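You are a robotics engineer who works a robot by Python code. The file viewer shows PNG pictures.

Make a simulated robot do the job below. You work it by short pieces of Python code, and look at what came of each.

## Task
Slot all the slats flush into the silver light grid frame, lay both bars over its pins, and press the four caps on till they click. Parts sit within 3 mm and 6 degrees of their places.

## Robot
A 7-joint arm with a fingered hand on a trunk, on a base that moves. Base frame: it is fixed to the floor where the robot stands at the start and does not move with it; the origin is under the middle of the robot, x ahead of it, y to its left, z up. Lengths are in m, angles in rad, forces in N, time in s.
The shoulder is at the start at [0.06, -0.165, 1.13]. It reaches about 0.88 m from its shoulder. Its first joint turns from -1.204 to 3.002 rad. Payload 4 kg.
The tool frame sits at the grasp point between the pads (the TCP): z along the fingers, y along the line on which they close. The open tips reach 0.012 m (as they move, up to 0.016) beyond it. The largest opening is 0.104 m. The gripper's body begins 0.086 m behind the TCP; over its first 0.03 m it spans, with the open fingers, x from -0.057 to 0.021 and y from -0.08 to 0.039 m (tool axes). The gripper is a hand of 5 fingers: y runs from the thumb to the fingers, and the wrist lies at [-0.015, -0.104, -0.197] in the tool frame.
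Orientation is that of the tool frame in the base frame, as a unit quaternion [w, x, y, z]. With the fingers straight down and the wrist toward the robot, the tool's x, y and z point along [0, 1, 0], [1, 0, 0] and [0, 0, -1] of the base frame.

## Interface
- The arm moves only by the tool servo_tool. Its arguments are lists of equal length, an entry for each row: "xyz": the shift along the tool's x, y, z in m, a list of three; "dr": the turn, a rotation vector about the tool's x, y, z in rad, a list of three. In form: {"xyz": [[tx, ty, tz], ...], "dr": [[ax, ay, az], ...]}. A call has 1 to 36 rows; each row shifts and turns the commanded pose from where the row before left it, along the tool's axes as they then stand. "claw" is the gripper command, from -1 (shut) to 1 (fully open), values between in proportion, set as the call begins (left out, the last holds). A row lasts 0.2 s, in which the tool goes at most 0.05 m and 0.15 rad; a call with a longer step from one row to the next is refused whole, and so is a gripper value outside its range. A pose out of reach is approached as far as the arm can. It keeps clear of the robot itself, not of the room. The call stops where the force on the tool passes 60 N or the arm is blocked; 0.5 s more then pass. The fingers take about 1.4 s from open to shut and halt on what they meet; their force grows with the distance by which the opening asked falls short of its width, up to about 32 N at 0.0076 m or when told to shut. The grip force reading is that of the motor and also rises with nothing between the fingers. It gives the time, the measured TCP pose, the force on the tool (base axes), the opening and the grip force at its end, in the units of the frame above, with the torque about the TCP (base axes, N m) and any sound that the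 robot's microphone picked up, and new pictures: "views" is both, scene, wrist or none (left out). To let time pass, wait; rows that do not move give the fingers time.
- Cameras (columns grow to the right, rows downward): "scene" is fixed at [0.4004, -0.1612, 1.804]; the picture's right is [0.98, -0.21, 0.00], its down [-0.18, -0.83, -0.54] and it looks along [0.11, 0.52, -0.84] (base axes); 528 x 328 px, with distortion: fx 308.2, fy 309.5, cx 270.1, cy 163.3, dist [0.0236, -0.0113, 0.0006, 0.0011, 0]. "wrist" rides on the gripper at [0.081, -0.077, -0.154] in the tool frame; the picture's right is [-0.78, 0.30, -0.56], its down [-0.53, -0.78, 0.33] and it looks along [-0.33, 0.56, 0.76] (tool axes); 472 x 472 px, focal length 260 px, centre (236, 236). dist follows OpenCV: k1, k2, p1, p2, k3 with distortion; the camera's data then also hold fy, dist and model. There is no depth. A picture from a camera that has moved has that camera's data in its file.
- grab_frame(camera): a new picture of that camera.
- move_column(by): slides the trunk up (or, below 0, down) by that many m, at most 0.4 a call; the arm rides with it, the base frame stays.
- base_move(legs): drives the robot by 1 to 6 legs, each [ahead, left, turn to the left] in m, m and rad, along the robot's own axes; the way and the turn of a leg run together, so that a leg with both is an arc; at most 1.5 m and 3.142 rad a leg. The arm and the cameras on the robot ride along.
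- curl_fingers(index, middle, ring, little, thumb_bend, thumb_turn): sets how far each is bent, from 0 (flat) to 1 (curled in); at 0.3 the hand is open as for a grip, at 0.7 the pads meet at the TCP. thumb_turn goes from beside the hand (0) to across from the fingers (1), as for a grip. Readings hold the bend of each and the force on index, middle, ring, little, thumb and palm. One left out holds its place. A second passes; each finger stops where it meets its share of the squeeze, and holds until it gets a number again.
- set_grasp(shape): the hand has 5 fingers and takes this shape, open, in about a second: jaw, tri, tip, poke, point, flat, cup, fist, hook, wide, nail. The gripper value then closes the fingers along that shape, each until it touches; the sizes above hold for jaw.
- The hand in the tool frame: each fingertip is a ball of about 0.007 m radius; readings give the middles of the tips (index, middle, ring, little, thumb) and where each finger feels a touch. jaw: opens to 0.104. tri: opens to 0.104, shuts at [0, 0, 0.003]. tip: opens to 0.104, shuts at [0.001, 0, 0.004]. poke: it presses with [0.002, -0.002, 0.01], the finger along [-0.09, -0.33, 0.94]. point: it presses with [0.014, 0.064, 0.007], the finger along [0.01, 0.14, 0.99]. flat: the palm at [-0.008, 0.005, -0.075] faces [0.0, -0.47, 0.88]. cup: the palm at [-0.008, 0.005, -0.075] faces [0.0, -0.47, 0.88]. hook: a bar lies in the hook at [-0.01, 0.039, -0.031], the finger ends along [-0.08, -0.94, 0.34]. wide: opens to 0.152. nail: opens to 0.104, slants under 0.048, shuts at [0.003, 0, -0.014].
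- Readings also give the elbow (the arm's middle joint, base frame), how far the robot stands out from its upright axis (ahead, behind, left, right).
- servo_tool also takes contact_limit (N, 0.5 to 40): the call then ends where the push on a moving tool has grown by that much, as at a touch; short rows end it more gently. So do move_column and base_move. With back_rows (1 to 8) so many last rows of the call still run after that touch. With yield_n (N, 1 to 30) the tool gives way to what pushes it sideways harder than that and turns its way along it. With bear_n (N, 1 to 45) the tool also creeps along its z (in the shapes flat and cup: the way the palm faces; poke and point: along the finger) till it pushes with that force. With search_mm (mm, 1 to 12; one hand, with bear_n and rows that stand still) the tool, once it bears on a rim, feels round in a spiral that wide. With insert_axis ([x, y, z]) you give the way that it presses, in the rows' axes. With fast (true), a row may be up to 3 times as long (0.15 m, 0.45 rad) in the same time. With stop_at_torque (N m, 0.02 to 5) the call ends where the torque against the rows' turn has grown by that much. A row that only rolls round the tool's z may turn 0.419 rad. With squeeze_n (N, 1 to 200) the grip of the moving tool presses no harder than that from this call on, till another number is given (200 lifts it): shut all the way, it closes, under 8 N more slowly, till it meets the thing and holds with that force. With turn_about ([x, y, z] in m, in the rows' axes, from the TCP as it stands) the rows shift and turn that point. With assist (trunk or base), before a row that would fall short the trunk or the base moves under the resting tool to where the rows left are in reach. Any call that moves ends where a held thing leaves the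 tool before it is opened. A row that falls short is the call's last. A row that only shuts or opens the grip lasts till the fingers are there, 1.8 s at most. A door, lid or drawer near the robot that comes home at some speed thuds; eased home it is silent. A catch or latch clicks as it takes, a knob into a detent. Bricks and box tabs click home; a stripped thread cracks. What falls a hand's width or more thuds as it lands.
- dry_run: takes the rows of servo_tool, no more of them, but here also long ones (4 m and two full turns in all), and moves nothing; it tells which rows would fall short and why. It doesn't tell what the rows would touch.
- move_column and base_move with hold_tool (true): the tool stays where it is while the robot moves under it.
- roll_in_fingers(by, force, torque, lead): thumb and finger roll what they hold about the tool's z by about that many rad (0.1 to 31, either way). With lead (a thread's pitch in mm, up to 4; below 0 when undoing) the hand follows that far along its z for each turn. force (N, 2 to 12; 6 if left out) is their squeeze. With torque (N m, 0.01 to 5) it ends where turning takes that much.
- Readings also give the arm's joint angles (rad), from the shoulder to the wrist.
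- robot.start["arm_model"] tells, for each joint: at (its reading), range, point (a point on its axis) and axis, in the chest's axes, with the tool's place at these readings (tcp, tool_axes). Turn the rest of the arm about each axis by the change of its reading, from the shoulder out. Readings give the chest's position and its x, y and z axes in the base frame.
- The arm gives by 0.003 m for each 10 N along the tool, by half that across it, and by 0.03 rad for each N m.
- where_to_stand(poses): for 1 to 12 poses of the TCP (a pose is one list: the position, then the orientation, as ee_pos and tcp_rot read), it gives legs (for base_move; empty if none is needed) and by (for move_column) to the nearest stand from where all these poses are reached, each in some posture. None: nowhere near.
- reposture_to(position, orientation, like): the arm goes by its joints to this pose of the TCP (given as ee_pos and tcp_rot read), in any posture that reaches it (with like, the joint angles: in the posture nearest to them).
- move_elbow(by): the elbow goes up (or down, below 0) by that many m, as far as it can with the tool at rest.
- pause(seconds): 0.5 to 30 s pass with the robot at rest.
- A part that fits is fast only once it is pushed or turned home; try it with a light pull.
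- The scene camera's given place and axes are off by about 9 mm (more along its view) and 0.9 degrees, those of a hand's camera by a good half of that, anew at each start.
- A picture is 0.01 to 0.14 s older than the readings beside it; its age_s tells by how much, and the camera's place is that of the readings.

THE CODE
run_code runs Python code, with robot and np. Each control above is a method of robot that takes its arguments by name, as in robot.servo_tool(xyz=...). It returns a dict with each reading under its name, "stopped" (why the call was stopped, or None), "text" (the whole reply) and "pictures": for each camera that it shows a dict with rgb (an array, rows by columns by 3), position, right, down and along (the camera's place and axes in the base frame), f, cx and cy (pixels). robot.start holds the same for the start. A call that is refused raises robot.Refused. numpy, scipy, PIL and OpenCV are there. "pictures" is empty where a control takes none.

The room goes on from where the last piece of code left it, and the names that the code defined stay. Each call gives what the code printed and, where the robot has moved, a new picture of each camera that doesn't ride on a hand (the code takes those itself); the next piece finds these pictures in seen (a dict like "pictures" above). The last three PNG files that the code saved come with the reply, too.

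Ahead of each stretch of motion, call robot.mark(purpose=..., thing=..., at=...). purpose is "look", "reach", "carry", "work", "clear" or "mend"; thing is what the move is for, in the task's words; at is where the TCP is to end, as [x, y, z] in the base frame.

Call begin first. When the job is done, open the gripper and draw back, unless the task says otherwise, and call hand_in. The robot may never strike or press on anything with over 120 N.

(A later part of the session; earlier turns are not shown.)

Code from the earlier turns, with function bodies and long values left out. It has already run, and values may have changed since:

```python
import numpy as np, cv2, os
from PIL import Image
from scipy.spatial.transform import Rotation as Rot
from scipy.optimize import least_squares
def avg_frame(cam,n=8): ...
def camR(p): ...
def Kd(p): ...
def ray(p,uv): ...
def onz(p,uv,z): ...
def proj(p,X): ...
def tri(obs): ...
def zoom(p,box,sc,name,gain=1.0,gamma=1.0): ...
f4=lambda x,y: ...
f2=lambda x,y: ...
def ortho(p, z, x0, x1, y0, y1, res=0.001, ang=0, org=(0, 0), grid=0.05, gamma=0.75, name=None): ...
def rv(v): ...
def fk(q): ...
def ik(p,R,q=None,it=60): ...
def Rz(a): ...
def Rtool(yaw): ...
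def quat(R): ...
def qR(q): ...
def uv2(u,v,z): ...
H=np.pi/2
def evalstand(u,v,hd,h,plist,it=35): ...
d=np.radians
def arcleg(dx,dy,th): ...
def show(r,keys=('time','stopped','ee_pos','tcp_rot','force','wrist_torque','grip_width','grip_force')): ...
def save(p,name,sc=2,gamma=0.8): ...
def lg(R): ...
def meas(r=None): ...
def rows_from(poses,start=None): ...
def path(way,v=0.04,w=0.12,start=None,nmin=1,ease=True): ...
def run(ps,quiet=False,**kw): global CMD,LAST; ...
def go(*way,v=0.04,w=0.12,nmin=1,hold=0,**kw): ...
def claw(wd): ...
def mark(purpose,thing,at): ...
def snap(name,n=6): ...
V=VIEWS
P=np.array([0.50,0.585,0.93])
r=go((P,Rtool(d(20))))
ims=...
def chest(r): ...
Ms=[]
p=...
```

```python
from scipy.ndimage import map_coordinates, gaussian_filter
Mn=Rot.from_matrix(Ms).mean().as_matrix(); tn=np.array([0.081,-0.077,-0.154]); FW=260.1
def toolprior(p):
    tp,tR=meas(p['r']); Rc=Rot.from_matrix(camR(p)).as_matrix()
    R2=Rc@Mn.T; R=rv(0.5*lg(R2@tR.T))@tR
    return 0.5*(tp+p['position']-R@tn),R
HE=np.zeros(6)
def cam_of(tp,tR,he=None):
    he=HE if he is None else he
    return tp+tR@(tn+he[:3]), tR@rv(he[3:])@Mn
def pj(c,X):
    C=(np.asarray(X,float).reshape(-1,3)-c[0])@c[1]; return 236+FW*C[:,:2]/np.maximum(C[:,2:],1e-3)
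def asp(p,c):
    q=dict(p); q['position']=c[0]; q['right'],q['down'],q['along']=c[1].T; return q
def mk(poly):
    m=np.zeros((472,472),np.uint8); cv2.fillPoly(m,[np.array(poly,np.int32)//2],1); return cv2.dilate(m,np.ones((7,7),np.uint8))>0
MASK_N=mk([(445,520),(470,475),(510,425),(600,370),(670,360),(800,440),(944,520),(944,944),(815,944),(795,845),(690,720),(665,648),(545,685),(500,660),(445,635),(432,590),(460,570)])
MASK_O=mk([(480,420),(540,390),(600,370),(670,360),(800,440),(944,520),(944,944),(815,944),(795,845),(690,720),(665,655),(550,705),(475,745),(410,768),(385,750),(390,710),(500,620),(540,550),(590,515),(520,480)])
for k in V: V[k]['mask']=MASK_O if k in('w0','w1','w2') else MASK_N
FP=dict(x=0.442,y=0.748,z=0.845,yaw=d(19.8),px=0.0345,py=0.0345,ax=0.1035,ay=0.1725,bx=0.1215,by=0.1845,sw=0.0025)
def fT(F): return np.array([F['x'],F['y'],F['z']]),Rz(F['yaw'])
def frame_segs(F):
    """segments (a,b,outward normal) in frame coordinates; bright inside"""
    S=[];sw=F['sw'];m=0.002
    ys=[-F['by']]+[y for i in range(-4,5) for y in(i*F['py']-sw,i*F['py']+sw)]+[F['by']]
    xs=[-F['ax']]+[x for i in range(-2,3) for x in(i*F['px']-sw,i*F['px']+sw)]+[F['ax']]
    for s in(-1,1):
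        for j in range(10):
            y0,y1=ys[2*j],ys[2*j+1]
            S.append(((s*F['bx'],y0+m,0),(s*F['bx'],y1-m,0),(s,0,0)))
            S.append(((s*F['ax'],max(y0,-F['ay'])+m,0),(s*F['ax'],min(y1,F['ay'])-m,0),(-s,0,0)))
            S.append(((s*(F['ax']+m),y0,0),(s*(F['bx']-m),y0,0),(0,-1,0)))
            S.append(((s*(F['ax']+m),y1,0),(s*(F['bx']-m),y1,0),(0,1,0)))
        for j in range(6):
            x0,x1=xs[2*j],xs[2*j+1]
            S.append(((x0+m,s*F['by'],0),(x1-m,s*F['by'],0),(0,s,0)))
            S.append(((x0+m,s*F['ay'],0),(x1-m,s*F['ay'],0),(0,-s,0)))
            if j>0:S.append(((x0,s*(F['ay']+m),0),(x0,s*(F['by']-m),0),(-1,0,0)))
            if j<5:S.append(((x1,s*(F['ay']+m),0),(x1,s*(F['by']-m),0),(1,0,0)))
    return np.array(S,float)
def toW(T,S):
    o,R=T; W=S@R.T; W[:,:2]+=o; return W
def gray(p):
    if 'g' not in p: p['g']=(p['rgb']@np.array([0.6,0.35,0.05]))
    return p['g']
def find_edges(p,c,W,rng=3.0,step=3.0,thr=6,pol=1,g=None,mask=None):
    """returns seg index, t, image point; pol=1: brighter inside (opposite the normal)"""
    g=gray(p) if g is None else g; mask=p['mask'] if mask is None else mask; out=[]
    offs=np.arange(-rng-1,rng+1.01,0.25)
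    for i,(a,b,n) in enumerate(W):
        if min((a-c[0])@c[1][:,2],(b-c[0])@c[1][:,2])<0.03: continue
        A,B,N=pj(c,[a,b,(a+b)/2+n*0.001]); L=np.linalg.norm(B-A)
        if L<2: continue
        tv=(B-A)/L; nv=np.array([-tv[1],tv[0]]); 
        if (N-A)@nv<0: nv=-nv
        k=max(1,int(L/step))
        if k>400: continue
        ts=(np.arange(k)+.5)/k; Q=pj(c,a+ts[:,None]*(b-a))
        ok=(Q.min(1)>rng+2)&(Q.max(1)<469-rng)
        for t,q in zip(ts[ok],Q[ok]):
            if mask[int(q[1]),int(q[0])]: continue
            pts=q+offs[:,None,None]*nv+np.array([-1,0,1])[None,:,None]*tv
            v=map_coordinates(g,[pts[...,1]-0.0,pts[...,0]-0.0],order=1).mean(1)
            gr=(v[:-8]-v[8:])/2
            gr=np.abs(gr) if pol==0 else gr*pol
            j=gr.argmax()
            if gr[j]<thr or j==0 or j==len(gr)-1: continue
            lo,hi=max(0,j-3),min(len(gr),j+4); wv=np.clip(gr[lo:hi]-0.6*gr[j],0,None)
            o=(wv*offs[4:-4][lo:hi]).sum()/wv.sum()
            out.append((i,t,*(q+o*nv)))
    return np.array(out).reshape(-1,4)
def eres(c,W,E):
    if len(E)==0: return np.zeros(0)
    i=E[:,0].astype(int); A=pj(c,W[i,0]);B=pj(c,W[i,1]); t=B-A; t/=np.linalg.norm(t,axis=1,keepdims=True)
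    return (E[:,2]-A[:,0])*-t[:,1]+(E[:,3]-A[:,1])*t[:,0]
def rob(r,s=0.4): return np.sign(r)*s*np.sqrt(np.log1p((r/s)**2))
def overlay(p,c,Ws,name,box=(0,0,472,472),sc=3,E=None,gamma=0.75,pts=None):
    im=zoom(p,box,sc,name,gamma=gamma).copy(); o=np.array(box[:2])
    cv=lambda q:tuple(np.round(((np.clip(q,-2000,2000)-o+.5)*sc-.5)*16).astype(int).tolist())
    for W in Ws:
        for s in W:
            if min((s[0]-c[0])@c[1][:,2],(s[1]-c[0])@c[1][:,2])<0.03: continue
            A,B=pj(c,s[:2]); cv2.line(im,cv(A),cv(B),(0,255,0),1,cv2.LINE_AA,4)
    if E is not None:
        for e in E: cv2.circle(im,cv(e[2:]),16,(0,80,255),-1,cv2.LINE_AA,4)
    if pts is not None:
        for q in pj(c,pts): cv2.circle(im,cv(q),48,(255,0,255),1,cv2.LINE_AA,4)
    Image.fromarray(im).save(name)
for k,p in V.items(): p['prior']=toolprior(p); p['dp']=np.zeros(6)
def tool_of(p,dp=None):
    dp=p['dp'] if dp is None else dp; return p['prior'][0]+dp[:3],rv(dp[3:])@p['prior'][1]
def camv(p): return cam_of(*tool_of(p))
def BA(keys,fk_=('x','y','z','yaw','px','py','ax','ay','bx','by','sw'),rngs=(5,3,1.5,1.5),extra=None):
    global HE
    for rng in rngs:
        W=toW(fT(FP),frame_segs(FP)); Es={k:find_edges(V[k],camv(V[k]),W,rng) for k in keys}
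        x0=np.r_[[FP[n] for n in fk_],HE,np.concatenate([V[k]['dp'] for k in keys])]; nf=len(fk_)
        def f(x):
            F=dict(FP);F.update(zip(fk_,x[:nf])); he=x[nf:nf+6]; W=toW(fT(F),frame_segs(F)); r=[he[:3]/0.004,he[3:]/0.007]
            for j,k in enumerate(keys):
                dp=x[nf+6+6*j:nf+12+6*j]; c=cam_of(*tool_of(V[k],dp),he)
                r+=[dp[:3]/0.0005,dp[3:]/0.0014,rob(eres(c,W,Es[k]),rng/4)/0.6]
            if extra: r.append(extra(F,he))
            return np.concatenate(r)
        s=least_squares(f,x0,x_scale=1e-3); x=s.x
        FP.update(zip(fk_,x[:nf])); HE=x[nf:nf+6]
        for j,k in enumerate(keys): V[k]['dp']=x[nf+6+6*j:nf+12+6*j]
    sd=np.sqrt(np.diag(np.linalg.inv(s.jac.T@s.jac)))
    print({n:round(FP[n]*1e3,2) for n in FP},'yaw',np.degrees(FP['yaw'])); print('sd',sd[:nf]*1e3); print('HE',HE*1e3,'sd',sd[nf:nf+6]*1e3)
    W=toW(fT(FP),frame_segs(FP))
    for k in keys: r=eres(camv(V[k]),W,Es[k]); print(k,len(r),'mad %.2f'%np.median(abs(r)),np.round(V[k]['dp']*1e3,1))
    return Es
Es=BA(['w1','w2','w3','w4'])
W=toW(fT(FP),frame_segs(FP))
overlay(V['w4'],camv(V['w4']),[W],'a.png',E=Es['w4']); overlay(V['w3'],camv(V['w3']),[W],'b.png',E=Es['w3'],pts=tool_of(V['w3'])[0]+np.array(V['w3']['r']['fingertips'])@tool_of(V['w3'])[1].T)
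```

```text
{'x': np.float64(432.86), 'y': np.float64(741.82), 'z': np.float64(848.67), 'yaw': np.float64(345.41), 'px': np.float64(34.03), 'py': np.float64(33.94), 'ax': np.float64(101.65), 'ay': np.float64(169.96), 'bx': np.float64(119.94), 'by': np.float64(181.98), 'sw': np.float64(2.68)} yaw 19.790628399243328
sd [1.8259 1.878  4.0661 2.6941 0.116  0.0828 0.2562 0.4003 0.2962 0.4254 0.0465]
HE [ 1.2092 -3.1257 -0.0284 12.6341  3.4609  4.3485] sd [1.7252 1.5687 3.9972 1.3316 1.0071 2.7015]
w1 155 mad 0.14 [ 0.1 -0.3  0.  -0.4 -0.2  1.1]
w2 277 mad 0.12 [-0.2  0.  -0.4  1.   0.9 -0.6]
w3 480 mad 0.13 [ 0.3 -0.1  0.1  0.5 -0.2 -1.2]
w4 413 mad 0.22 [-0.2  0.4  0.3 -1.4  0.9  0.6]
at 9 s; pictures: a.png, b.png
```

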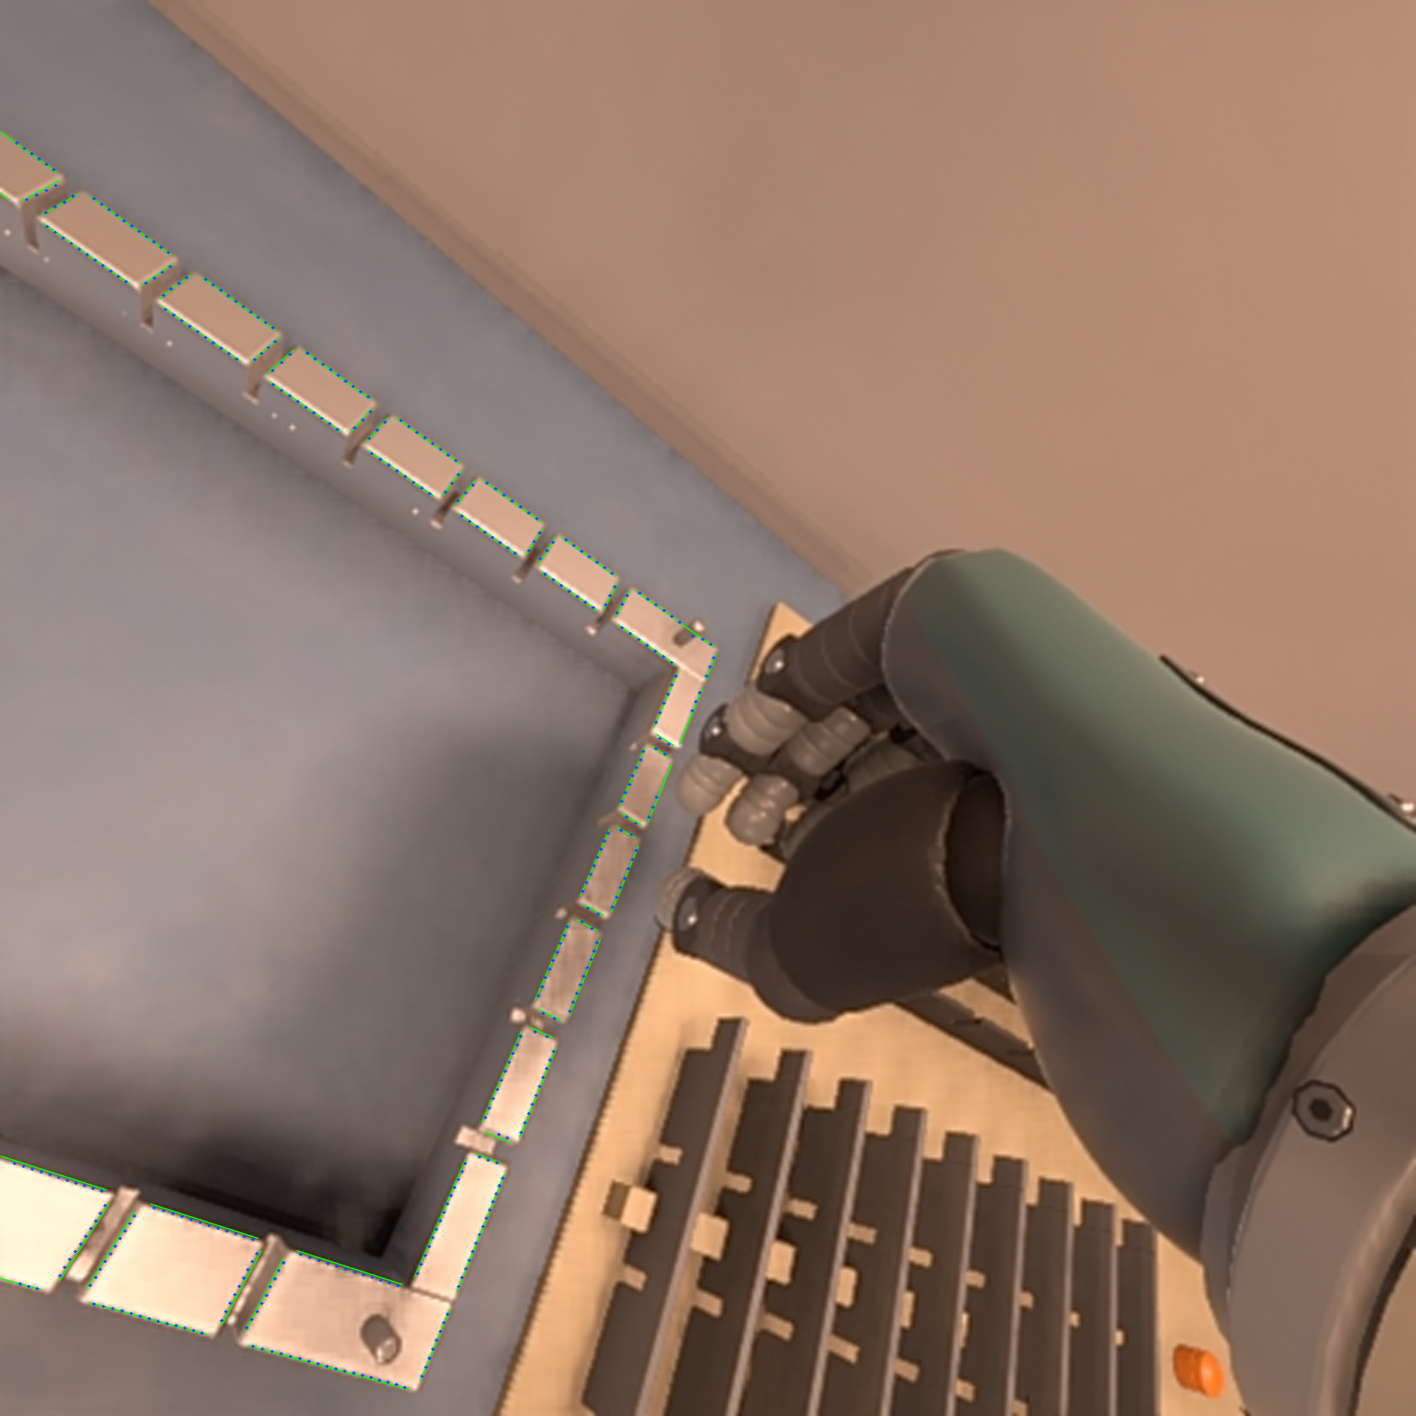

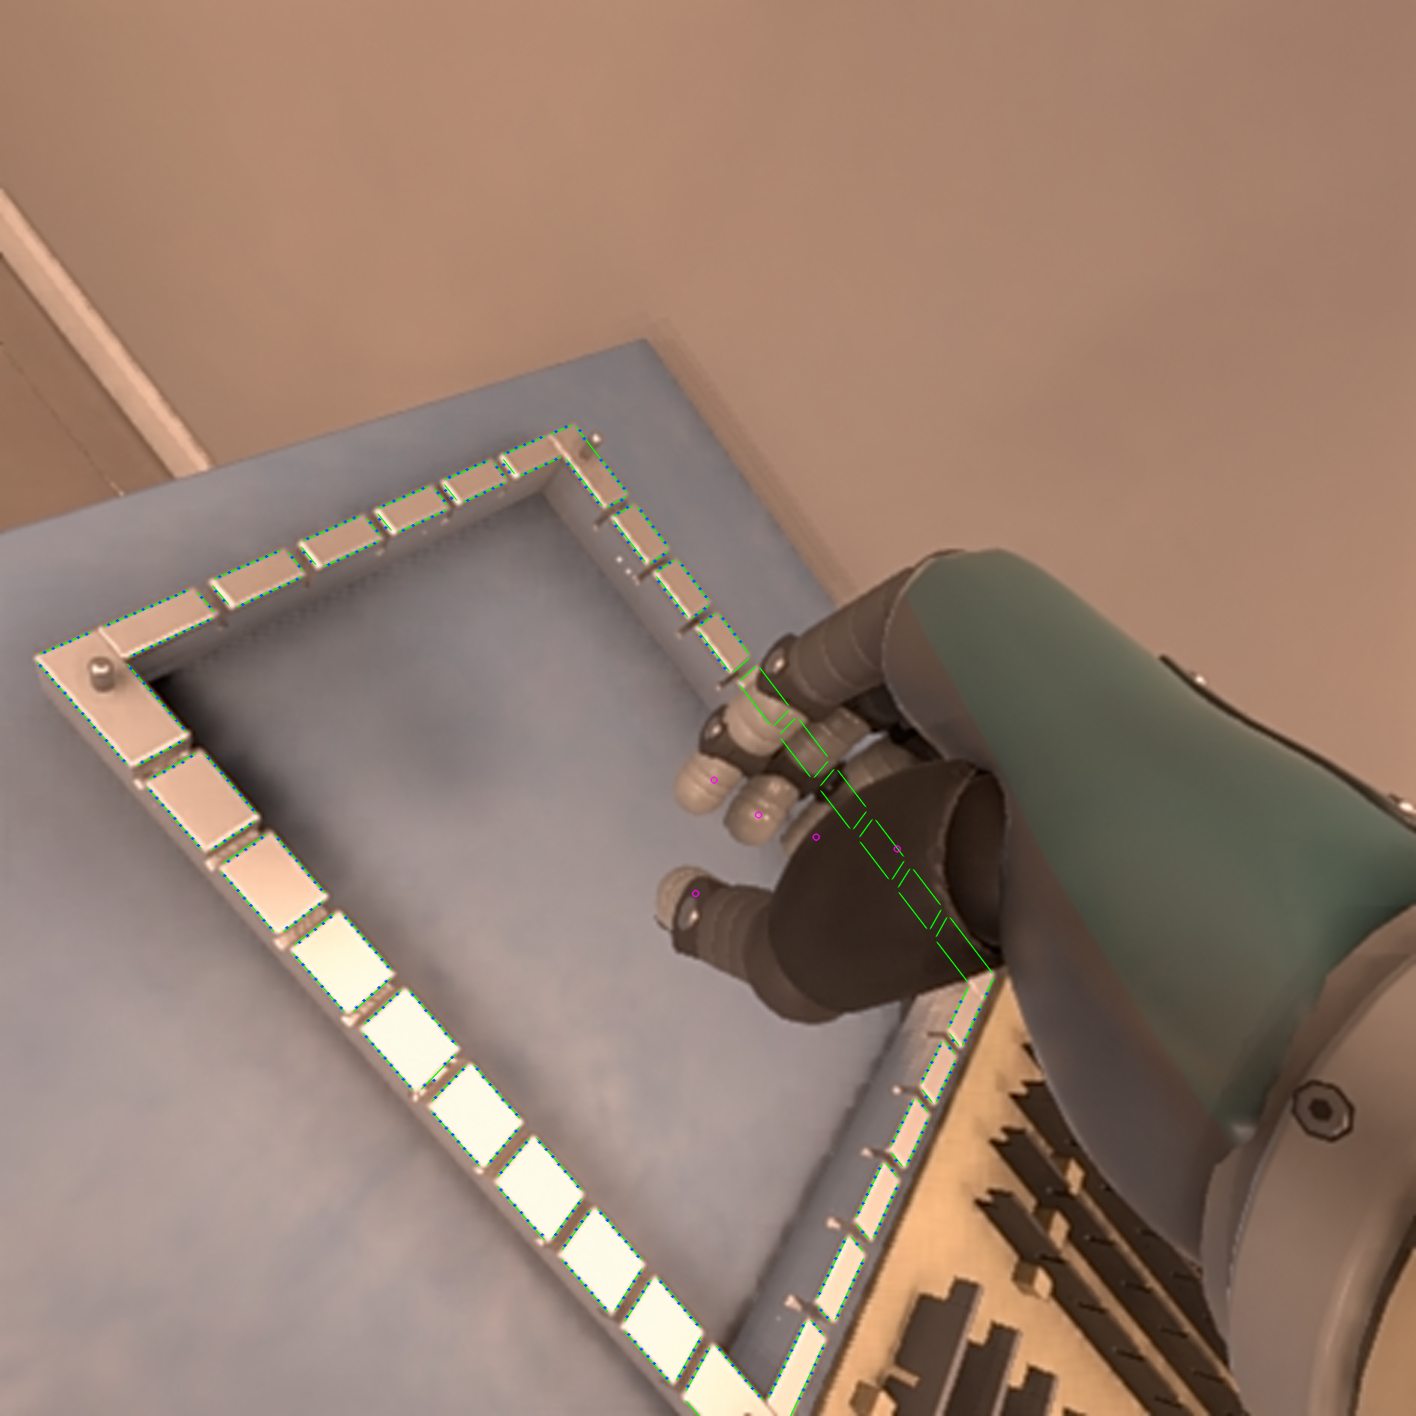

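```python
def sphere_pts(c,X,r=0.007,n=36):
    v=X-c[0]; D=np.linalg.norm(v); v=v/D; e1=np.cross(v,[0,0,1.]); e1/=np.linalg.norm(e1); e2=np.cross(v,e1)
    a=np.arange(n+1)/n*2*np.pi; rr=r*np.sqrt(1-(r/D)**2)
    return X-v*r*r/D+rr*(np.cos(a)[:,None]*e1+np.sin(a)[:,None]*e2)
def tipsegs(c,tips):
    return [np.stack([q[:-1],q[1:]],1) for q in (sphere_pts(c,np.array(t)) for t in tips)]
ct=cam_of(np.zeros(3),np.eye(3))
overlay(V['w3'],ct,tipsegs(ct,V['w3']['r']['fingertips']),'a.png',box=(205,235,285,325),sc=12)
overlay(V['w1'],ct,tipsegs(ct,V['w1']['r']['fingertips']),'b.png',box=(230,190,310,260),sc=12)
overlay(V['w2'],ct,tipsegs(ct,V['w2']['r']['fingertips']),'c.png',box=(180,330,250,395),sc=12)
```

```text
at 9 s; pictures: a.png, b.png, c.png
```

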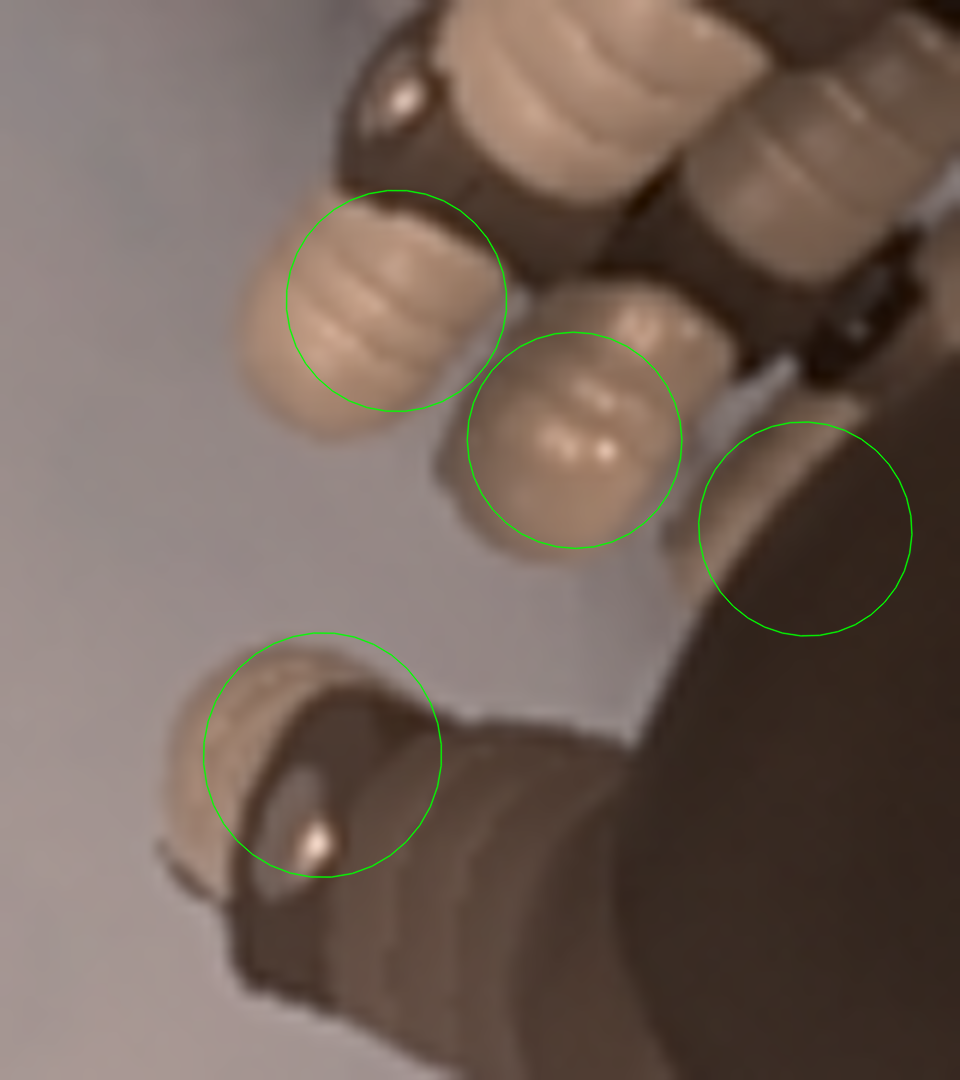

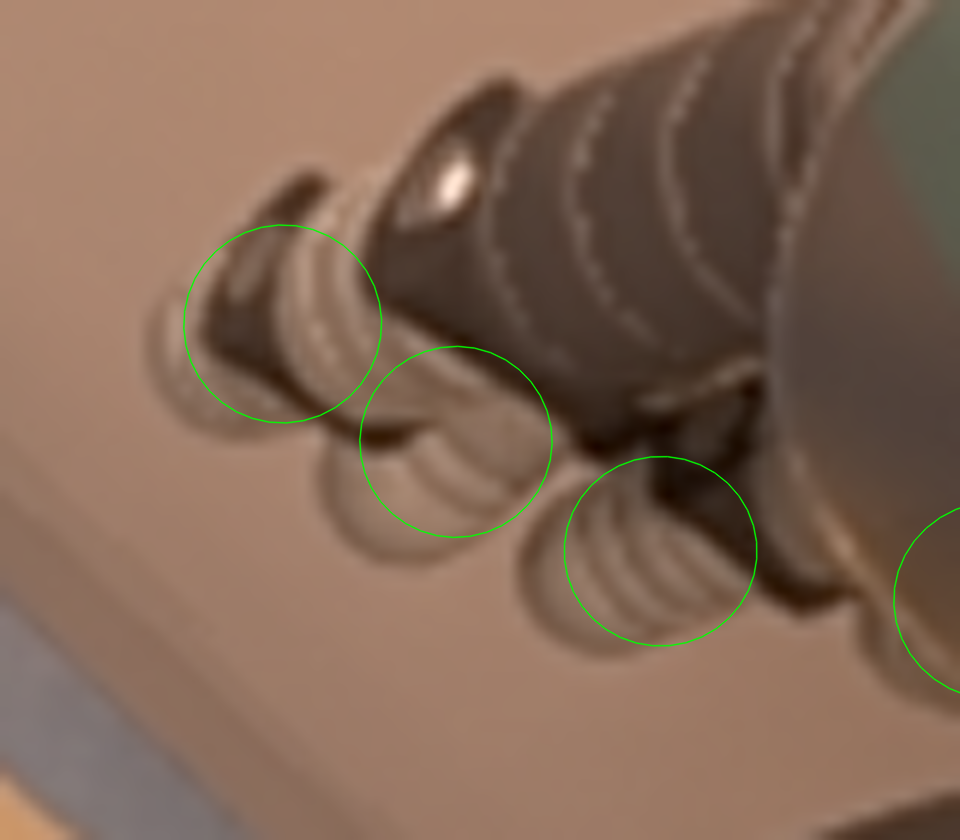

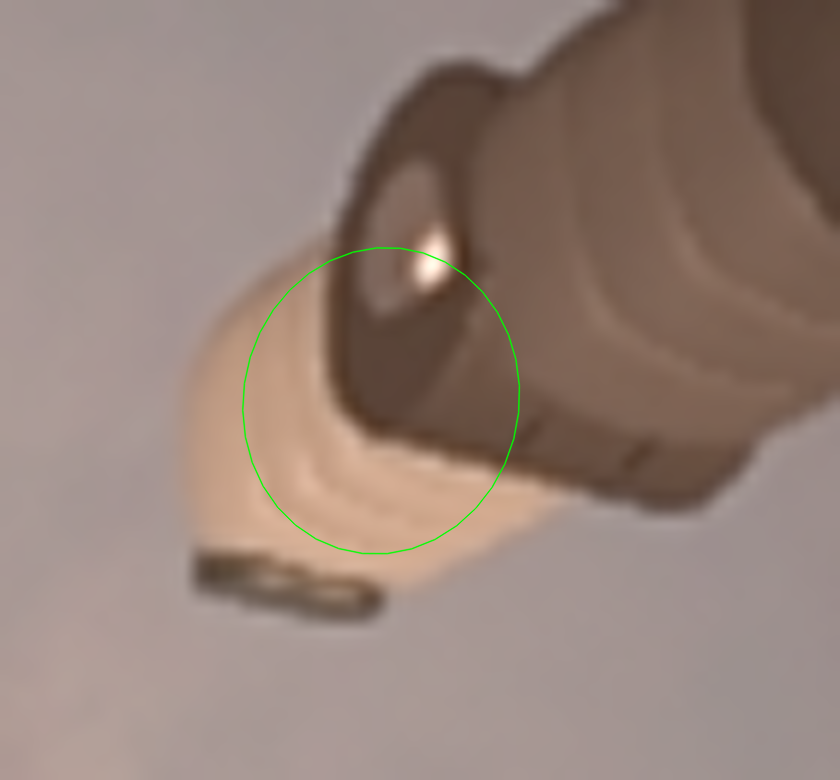

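```python
def zp(box,sc,x,y): return (box[0]+(x+.5)/sc-.5,box[1]+(y+.5)/sc-.5)
tN=np.mean([V[k]['r']['fingertips'] for k in('w3','w4')],0); tO=np.array(V['w1']['r']['fingertips'])
TIPOBS=[(tN[0],zp((205,235),12,342,338)),(tN[1],zp((205,235),12,548,460)),(tN[2],zp((205,235),12,772,540)),(tN[4],zp((205,235),12,285,767)),
(tO[0],zp((230,190),12,243,343)),(tO[1],zp((230,190),12,413,472)),(tO[2],zp((230,190),12,612,565)),(tO[4],zp((180,330),12,318,438))]
def tipres(F,he):
    c=cam_of(np.zeros(3),np.eye(3),he); return (pj(c,[t for t,_ in TIPOBS])-np.array([u for _,u in TIPOBS])).ravel()/1.2
Es=BA(['w1','w2','w3','w4'],rngs=(1.5,1.5),extra=tipres)
print(tipres(FP,HE)*1.2)
def cp(k): return asp(V[k],camv(V[k]))
def f2w(x,y,z=0): o,R=fT(FP); return o+R@np.array([x,y,z])
def w2f(X): o,R=fT(FP); return (np.array(X)-o)@R
# long slat 1 end corners: w1 (5x crop 0,80) and w3 (5x crop 200,310)
for n,a,b in [('L1 top',(515,850),(686,436)),('L1 tab bot',(502,868),(648,437)),('L1 bot',(526,901),(624,453)),('L2 top',(572,764),(708,331)),('L2 bot',(584,822),(648,352))]:
    X,e=tri([(cp('w1'),zp((0,80),5,*a)),(cp('w3'),zp((200,310),5,*b))]); print(n,X,w2f(X)*1e3,e)
zoom(V['w4'],(180,330,420,472),6,'a.png',gamma=0.7);
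zoom(V['w1'],(90,180,300,390),6,'b.png',gamma=0.6);
```

```text
{'x': np.float64(435.27), 'y': np.float64(742.09), 'z': np.float64(850.3), 'yaw': np.float64(344.09), 'px': np.float64(34.1), 'py': np.float64(34.02), 'ax': np.float64(101.86), 'ay': np.float64(170.33), 'bx': np.float64(120.19), 'by': np.float64(182.37), 'sw': np.float64(2.68)} yaw 19.714860338040776
sd [0.9726 0.4633 1.3743 1.6938 0.1036 0.0621 0.2001 0.2977 0.2286 0.3156 0.0464]
HE [ 0.2079 -1.1516 -2.2765 12.7893  3.2633  5.6679] sd [0.6204 0.686  1.0889 1.2865 0.9908 1.7631]
w1 155 mad 0.16 [ 0.1 -0.5  0.1 -0.6 -0.2  1.1]
w2 277 mad 0.12 [-0.1 -0.2 -0.4  0.7  0.8 -0.7]
w3 480 mad 0.13 [ 0.2 -0.1  0.1  0.7 -0.1 -1.2]
w4 413 mad 0.22 [-0.2  0.8  0.2 -1.1  0.8  0.6]
[ 0.9671 -1.1579 -1.2963  0.1831 -0.7406  0.8384 -0.669   0.9905  0.0153  0.2145  0.3644 -0.8128  0.8225  0.5023  1.0398 -1.0544]
L1 top [0.5497 0.5305 0.8564] [  36.368  -237.8145    6.1441] [array([ 0.1, -0.2]), array([-0.1,  0.2])]
L1 tab bot [0.5474 0.5297 0.8443] [  33.9303 -237.7425   -6.0178] [array([ 0.1, -0.2]), array([-0.1,  0.2])]
L1 bot [0.5517 0.5203 0.8281] [  34.7682 -248.0993  -22.1603] [array([-0.1,  0.1]), array([ 0.1, -0.1])]
L2 top [0.5758 0.5463 0.8568] [  66.1906 -231.7394    6.4886] [array([ 0.1, -0.1]), array([-0.1,  0.1])]
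L2 bot [0.5791 0.5348 0.8269] [  65.5312 -243.635   -23.372 ] [array([ 0.1, -0.1]), array([-0. ,  0.1])]
at 9 s; pictures: a.png, b.png
```

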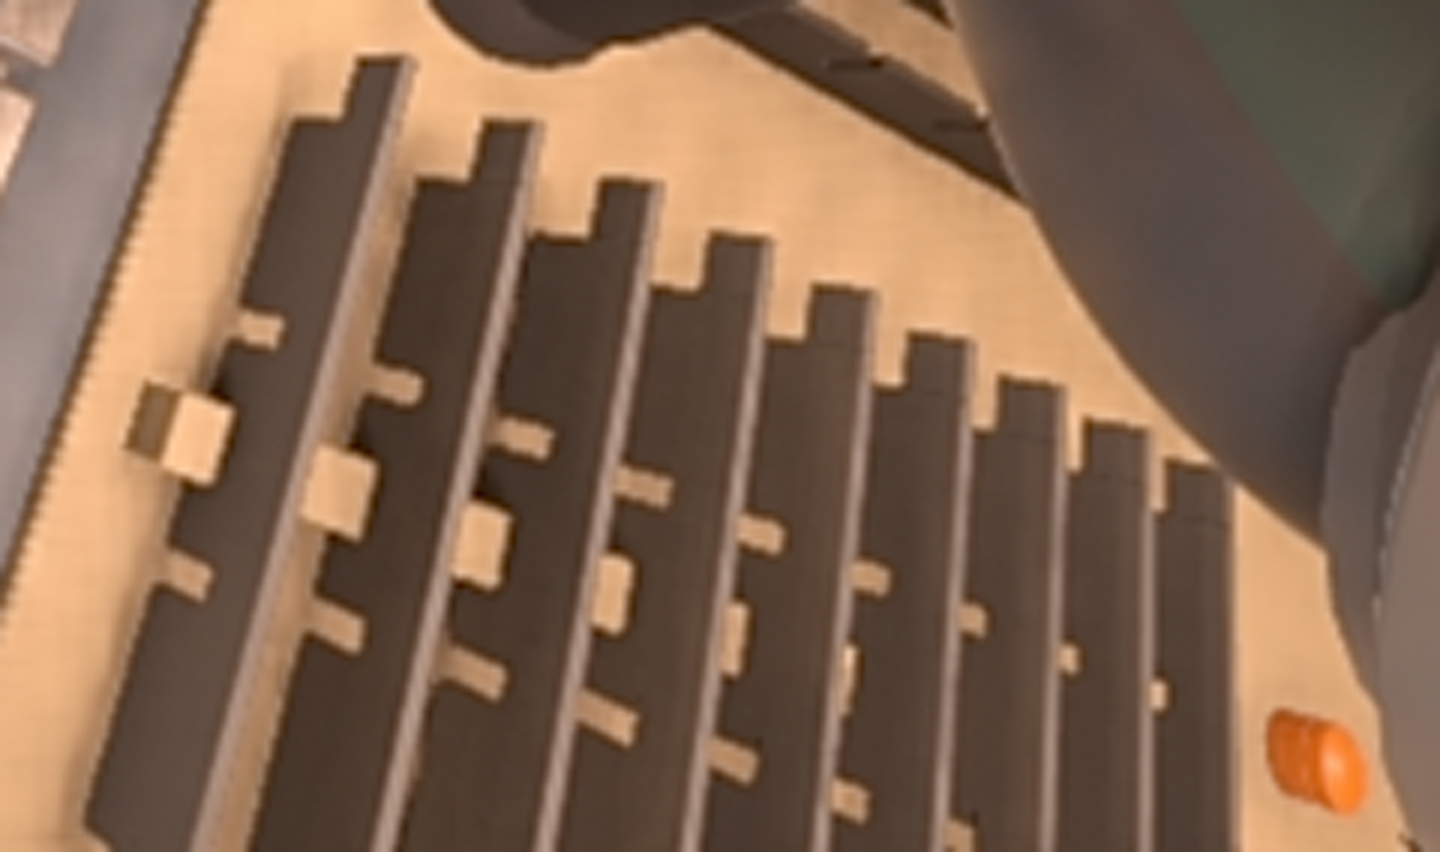

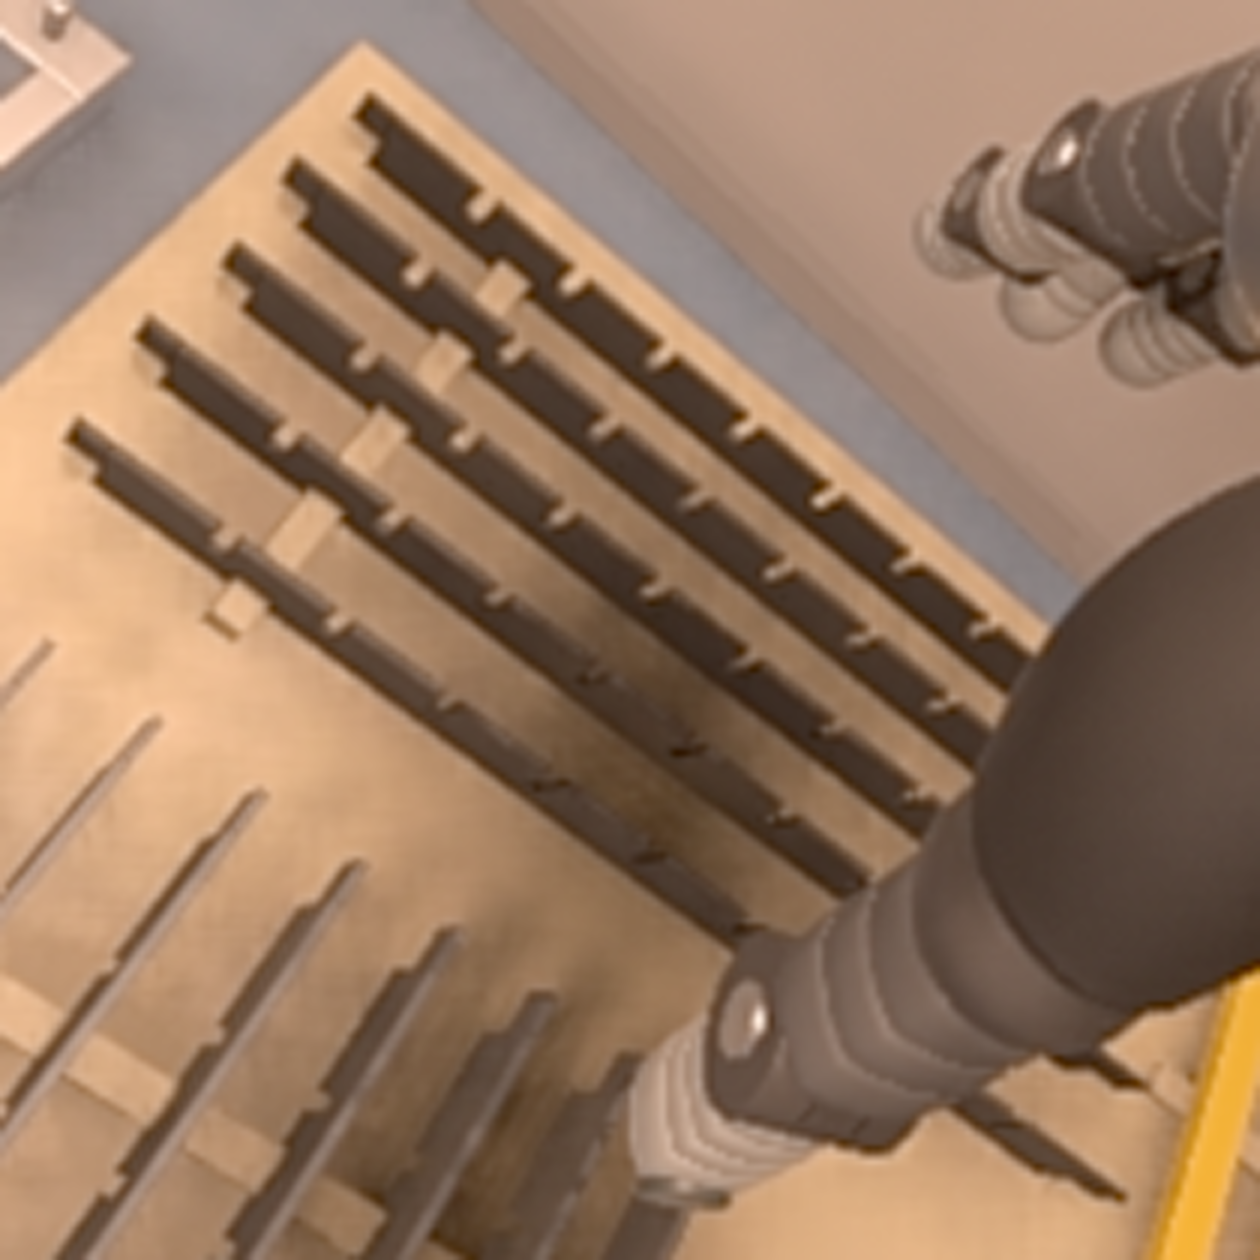

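```python
SD={'L':dict(Lh=0.182,Sh=0.169,H=0.030,tab=0.012,nw=0.0024,nd=0.015,t=0.003,p=0.03405),
    'S':dict(Lh=0.119,Sh=0.101,H=0.030,tab=0.012,nw=0.0024,nd=0.015,t=0.003,p=0.03405)}
def profile(kind,D):
    Lh,Sh,Hh,tab,nw,nd,p=[D[k] for k in('Lh','Sh','H','tab','nw','nd','p')]
    P=[(Lh,0)]
    if kind=='L':
        for i in range(4,-5,-1): P+=[(i*p+nw,0),(i*p+nw,-nd),(i*p-nw,-nd),(i*p-nw,0)]
    P+=[(-Lh,0),(-Lh,-tab),(-Sh,-tab),(-Sh,-Hh)]
    if kind=='S':
        for i in range(-2,3): P+=[(i*p-nw,-Hh),(i*p-nw,-Hh+nd),(i*p+nw,-Hh+nd),(i*p+nw,-Hh)]
    P+=[(Sh,-Hh),(Sh,-tab),(Lh,-tab)]
    return np.array(P)   # counter-clockwise in (x,z)
def slat_segs(kind,D,cl,m=0.0008):
    """silhouette segments in slat coordinates as seen from the point cl (slat coordinates)"""
    P=profile(kind,D); Q=np.roll(P,-1,0); t=Q-P; L=np.linalg.norm(t,axis=1,keepdims=True); t=t/L; n=np.c_[t[:,1],-t[:,0]]
    near=np.sign(cl[1])*D['t']/2
    facing=((np.array([cl[0],cl[2]])-P)*n).sum(1)>0
    y=np.where(facing,-near,near); A=P+t*m; B=Q-t*m
    return np.stack([np.c_[A[:,0],y,A[:,1]],np.c_[B[:,0],y,B[:,1]],np.c_[n[:,0],0*y,n[:,1]]],1)
def slatW(kind,T,c,D=None): 
    return toW(T,slat_segs(kind,D or SD[kind],(c[0]-T[0])@T[1]))
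def slat_mask(kind,T,c,D=None,sc=4,img=None):
    D=D or SD[kind]; P=profile(kind,D); img=np.zeros((472*sc,472*sc),np.uint8) if img is None else img
    F=[np.round(((pj(c,np.c_[P[:,0],np.full(len(P),y),P[:,1]]@T[1].T+T[0]).clip(-4000,4000)+.5)*sc-.5)*8).astype(np.int32) for y in(-D['t']/2,D['t']/2)]
    for f in F: cv2.fillPoly(img,[f],1,shift=3)
    for i in range(len(P)):
        j=(i+1)%len(P); cv2.fillConvexPoly(img,np.array([F[0][i],F[0][j],F[1][j],F[1][i]]),1,shift=3)
    return img
def slat_edges(p,c,kind,T,rng,others=None,D=None,thr=5,step=2.0,clear=1.8):
    W=slatW(kind,T,c,D); E=find_edges(p,c,W,rng,step=step,thr=thr,pol=-1)
    if len(E)==0: return E
    M=slat_mask(kind,T,c,D,img=None if others is None else others.copy()); i=E[:,0].astype(int)
    X=W[i,0]+E[:,1:2]*(W[i,1]-W[i,0]); q=pj(c,X); t=pj(c,W[i,1])-pj(c,W[i,0]); t/=np.linalg.norm(t,axis=1,keepdims=True)
    nv=np.c_[-t[:,1],t[:,0]]; nv*=np.sign(((pj(c,X+0.001*W[i,2])-q)*nv).sum(1))[:,None]
    ok=np.ones(len(E),bool)
    for o in(0.7,clear):
        u=np.round((q+o*nv+.5)*4-.5).astype(int).clip(0,472*4-1); ok&=M[u[:,1],u[:,0]]==0
    return E[ok]
def sT(s): # x,y,z,yaw,pitch,roll (world)
    return np.array(s[:3]),Rz(s[3])@rv([0,s[4],0])@rv([s[5],0,0])
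YF=FP['yaw']
RK={}
for j,yy in enumerate((-420,-414,-416,-416,-417)): RK['L%d'%(j+1)]=np.r_[f2w(0.0355+0.030*j,yy*1e-3,0.0062),YF+H,0,0]
for j in range(9): RK['S%d'%(j+1)]=np.r_[f2w(-0.115,-0.238-0.030*j,0.0062),YF,0,0]
def ov_rack(k,name,keys=None,**kw):
    c=camv(V[k]); overlay(V[k],c,[slatW(n[0],sT(RK[n]),c) for n in (keys or RK)],name,**kw)
ov_rack('w1','a.png',box=(0,170,330,472),sc=4); ov_rack('w4','b.png',box=(180,310,420,472),sc=6); ov_rack('w3','c.png',box=(260,330,420,472),sc=7)
```

```text
at 9 s; pictures: a.png, b.png, c.png
```

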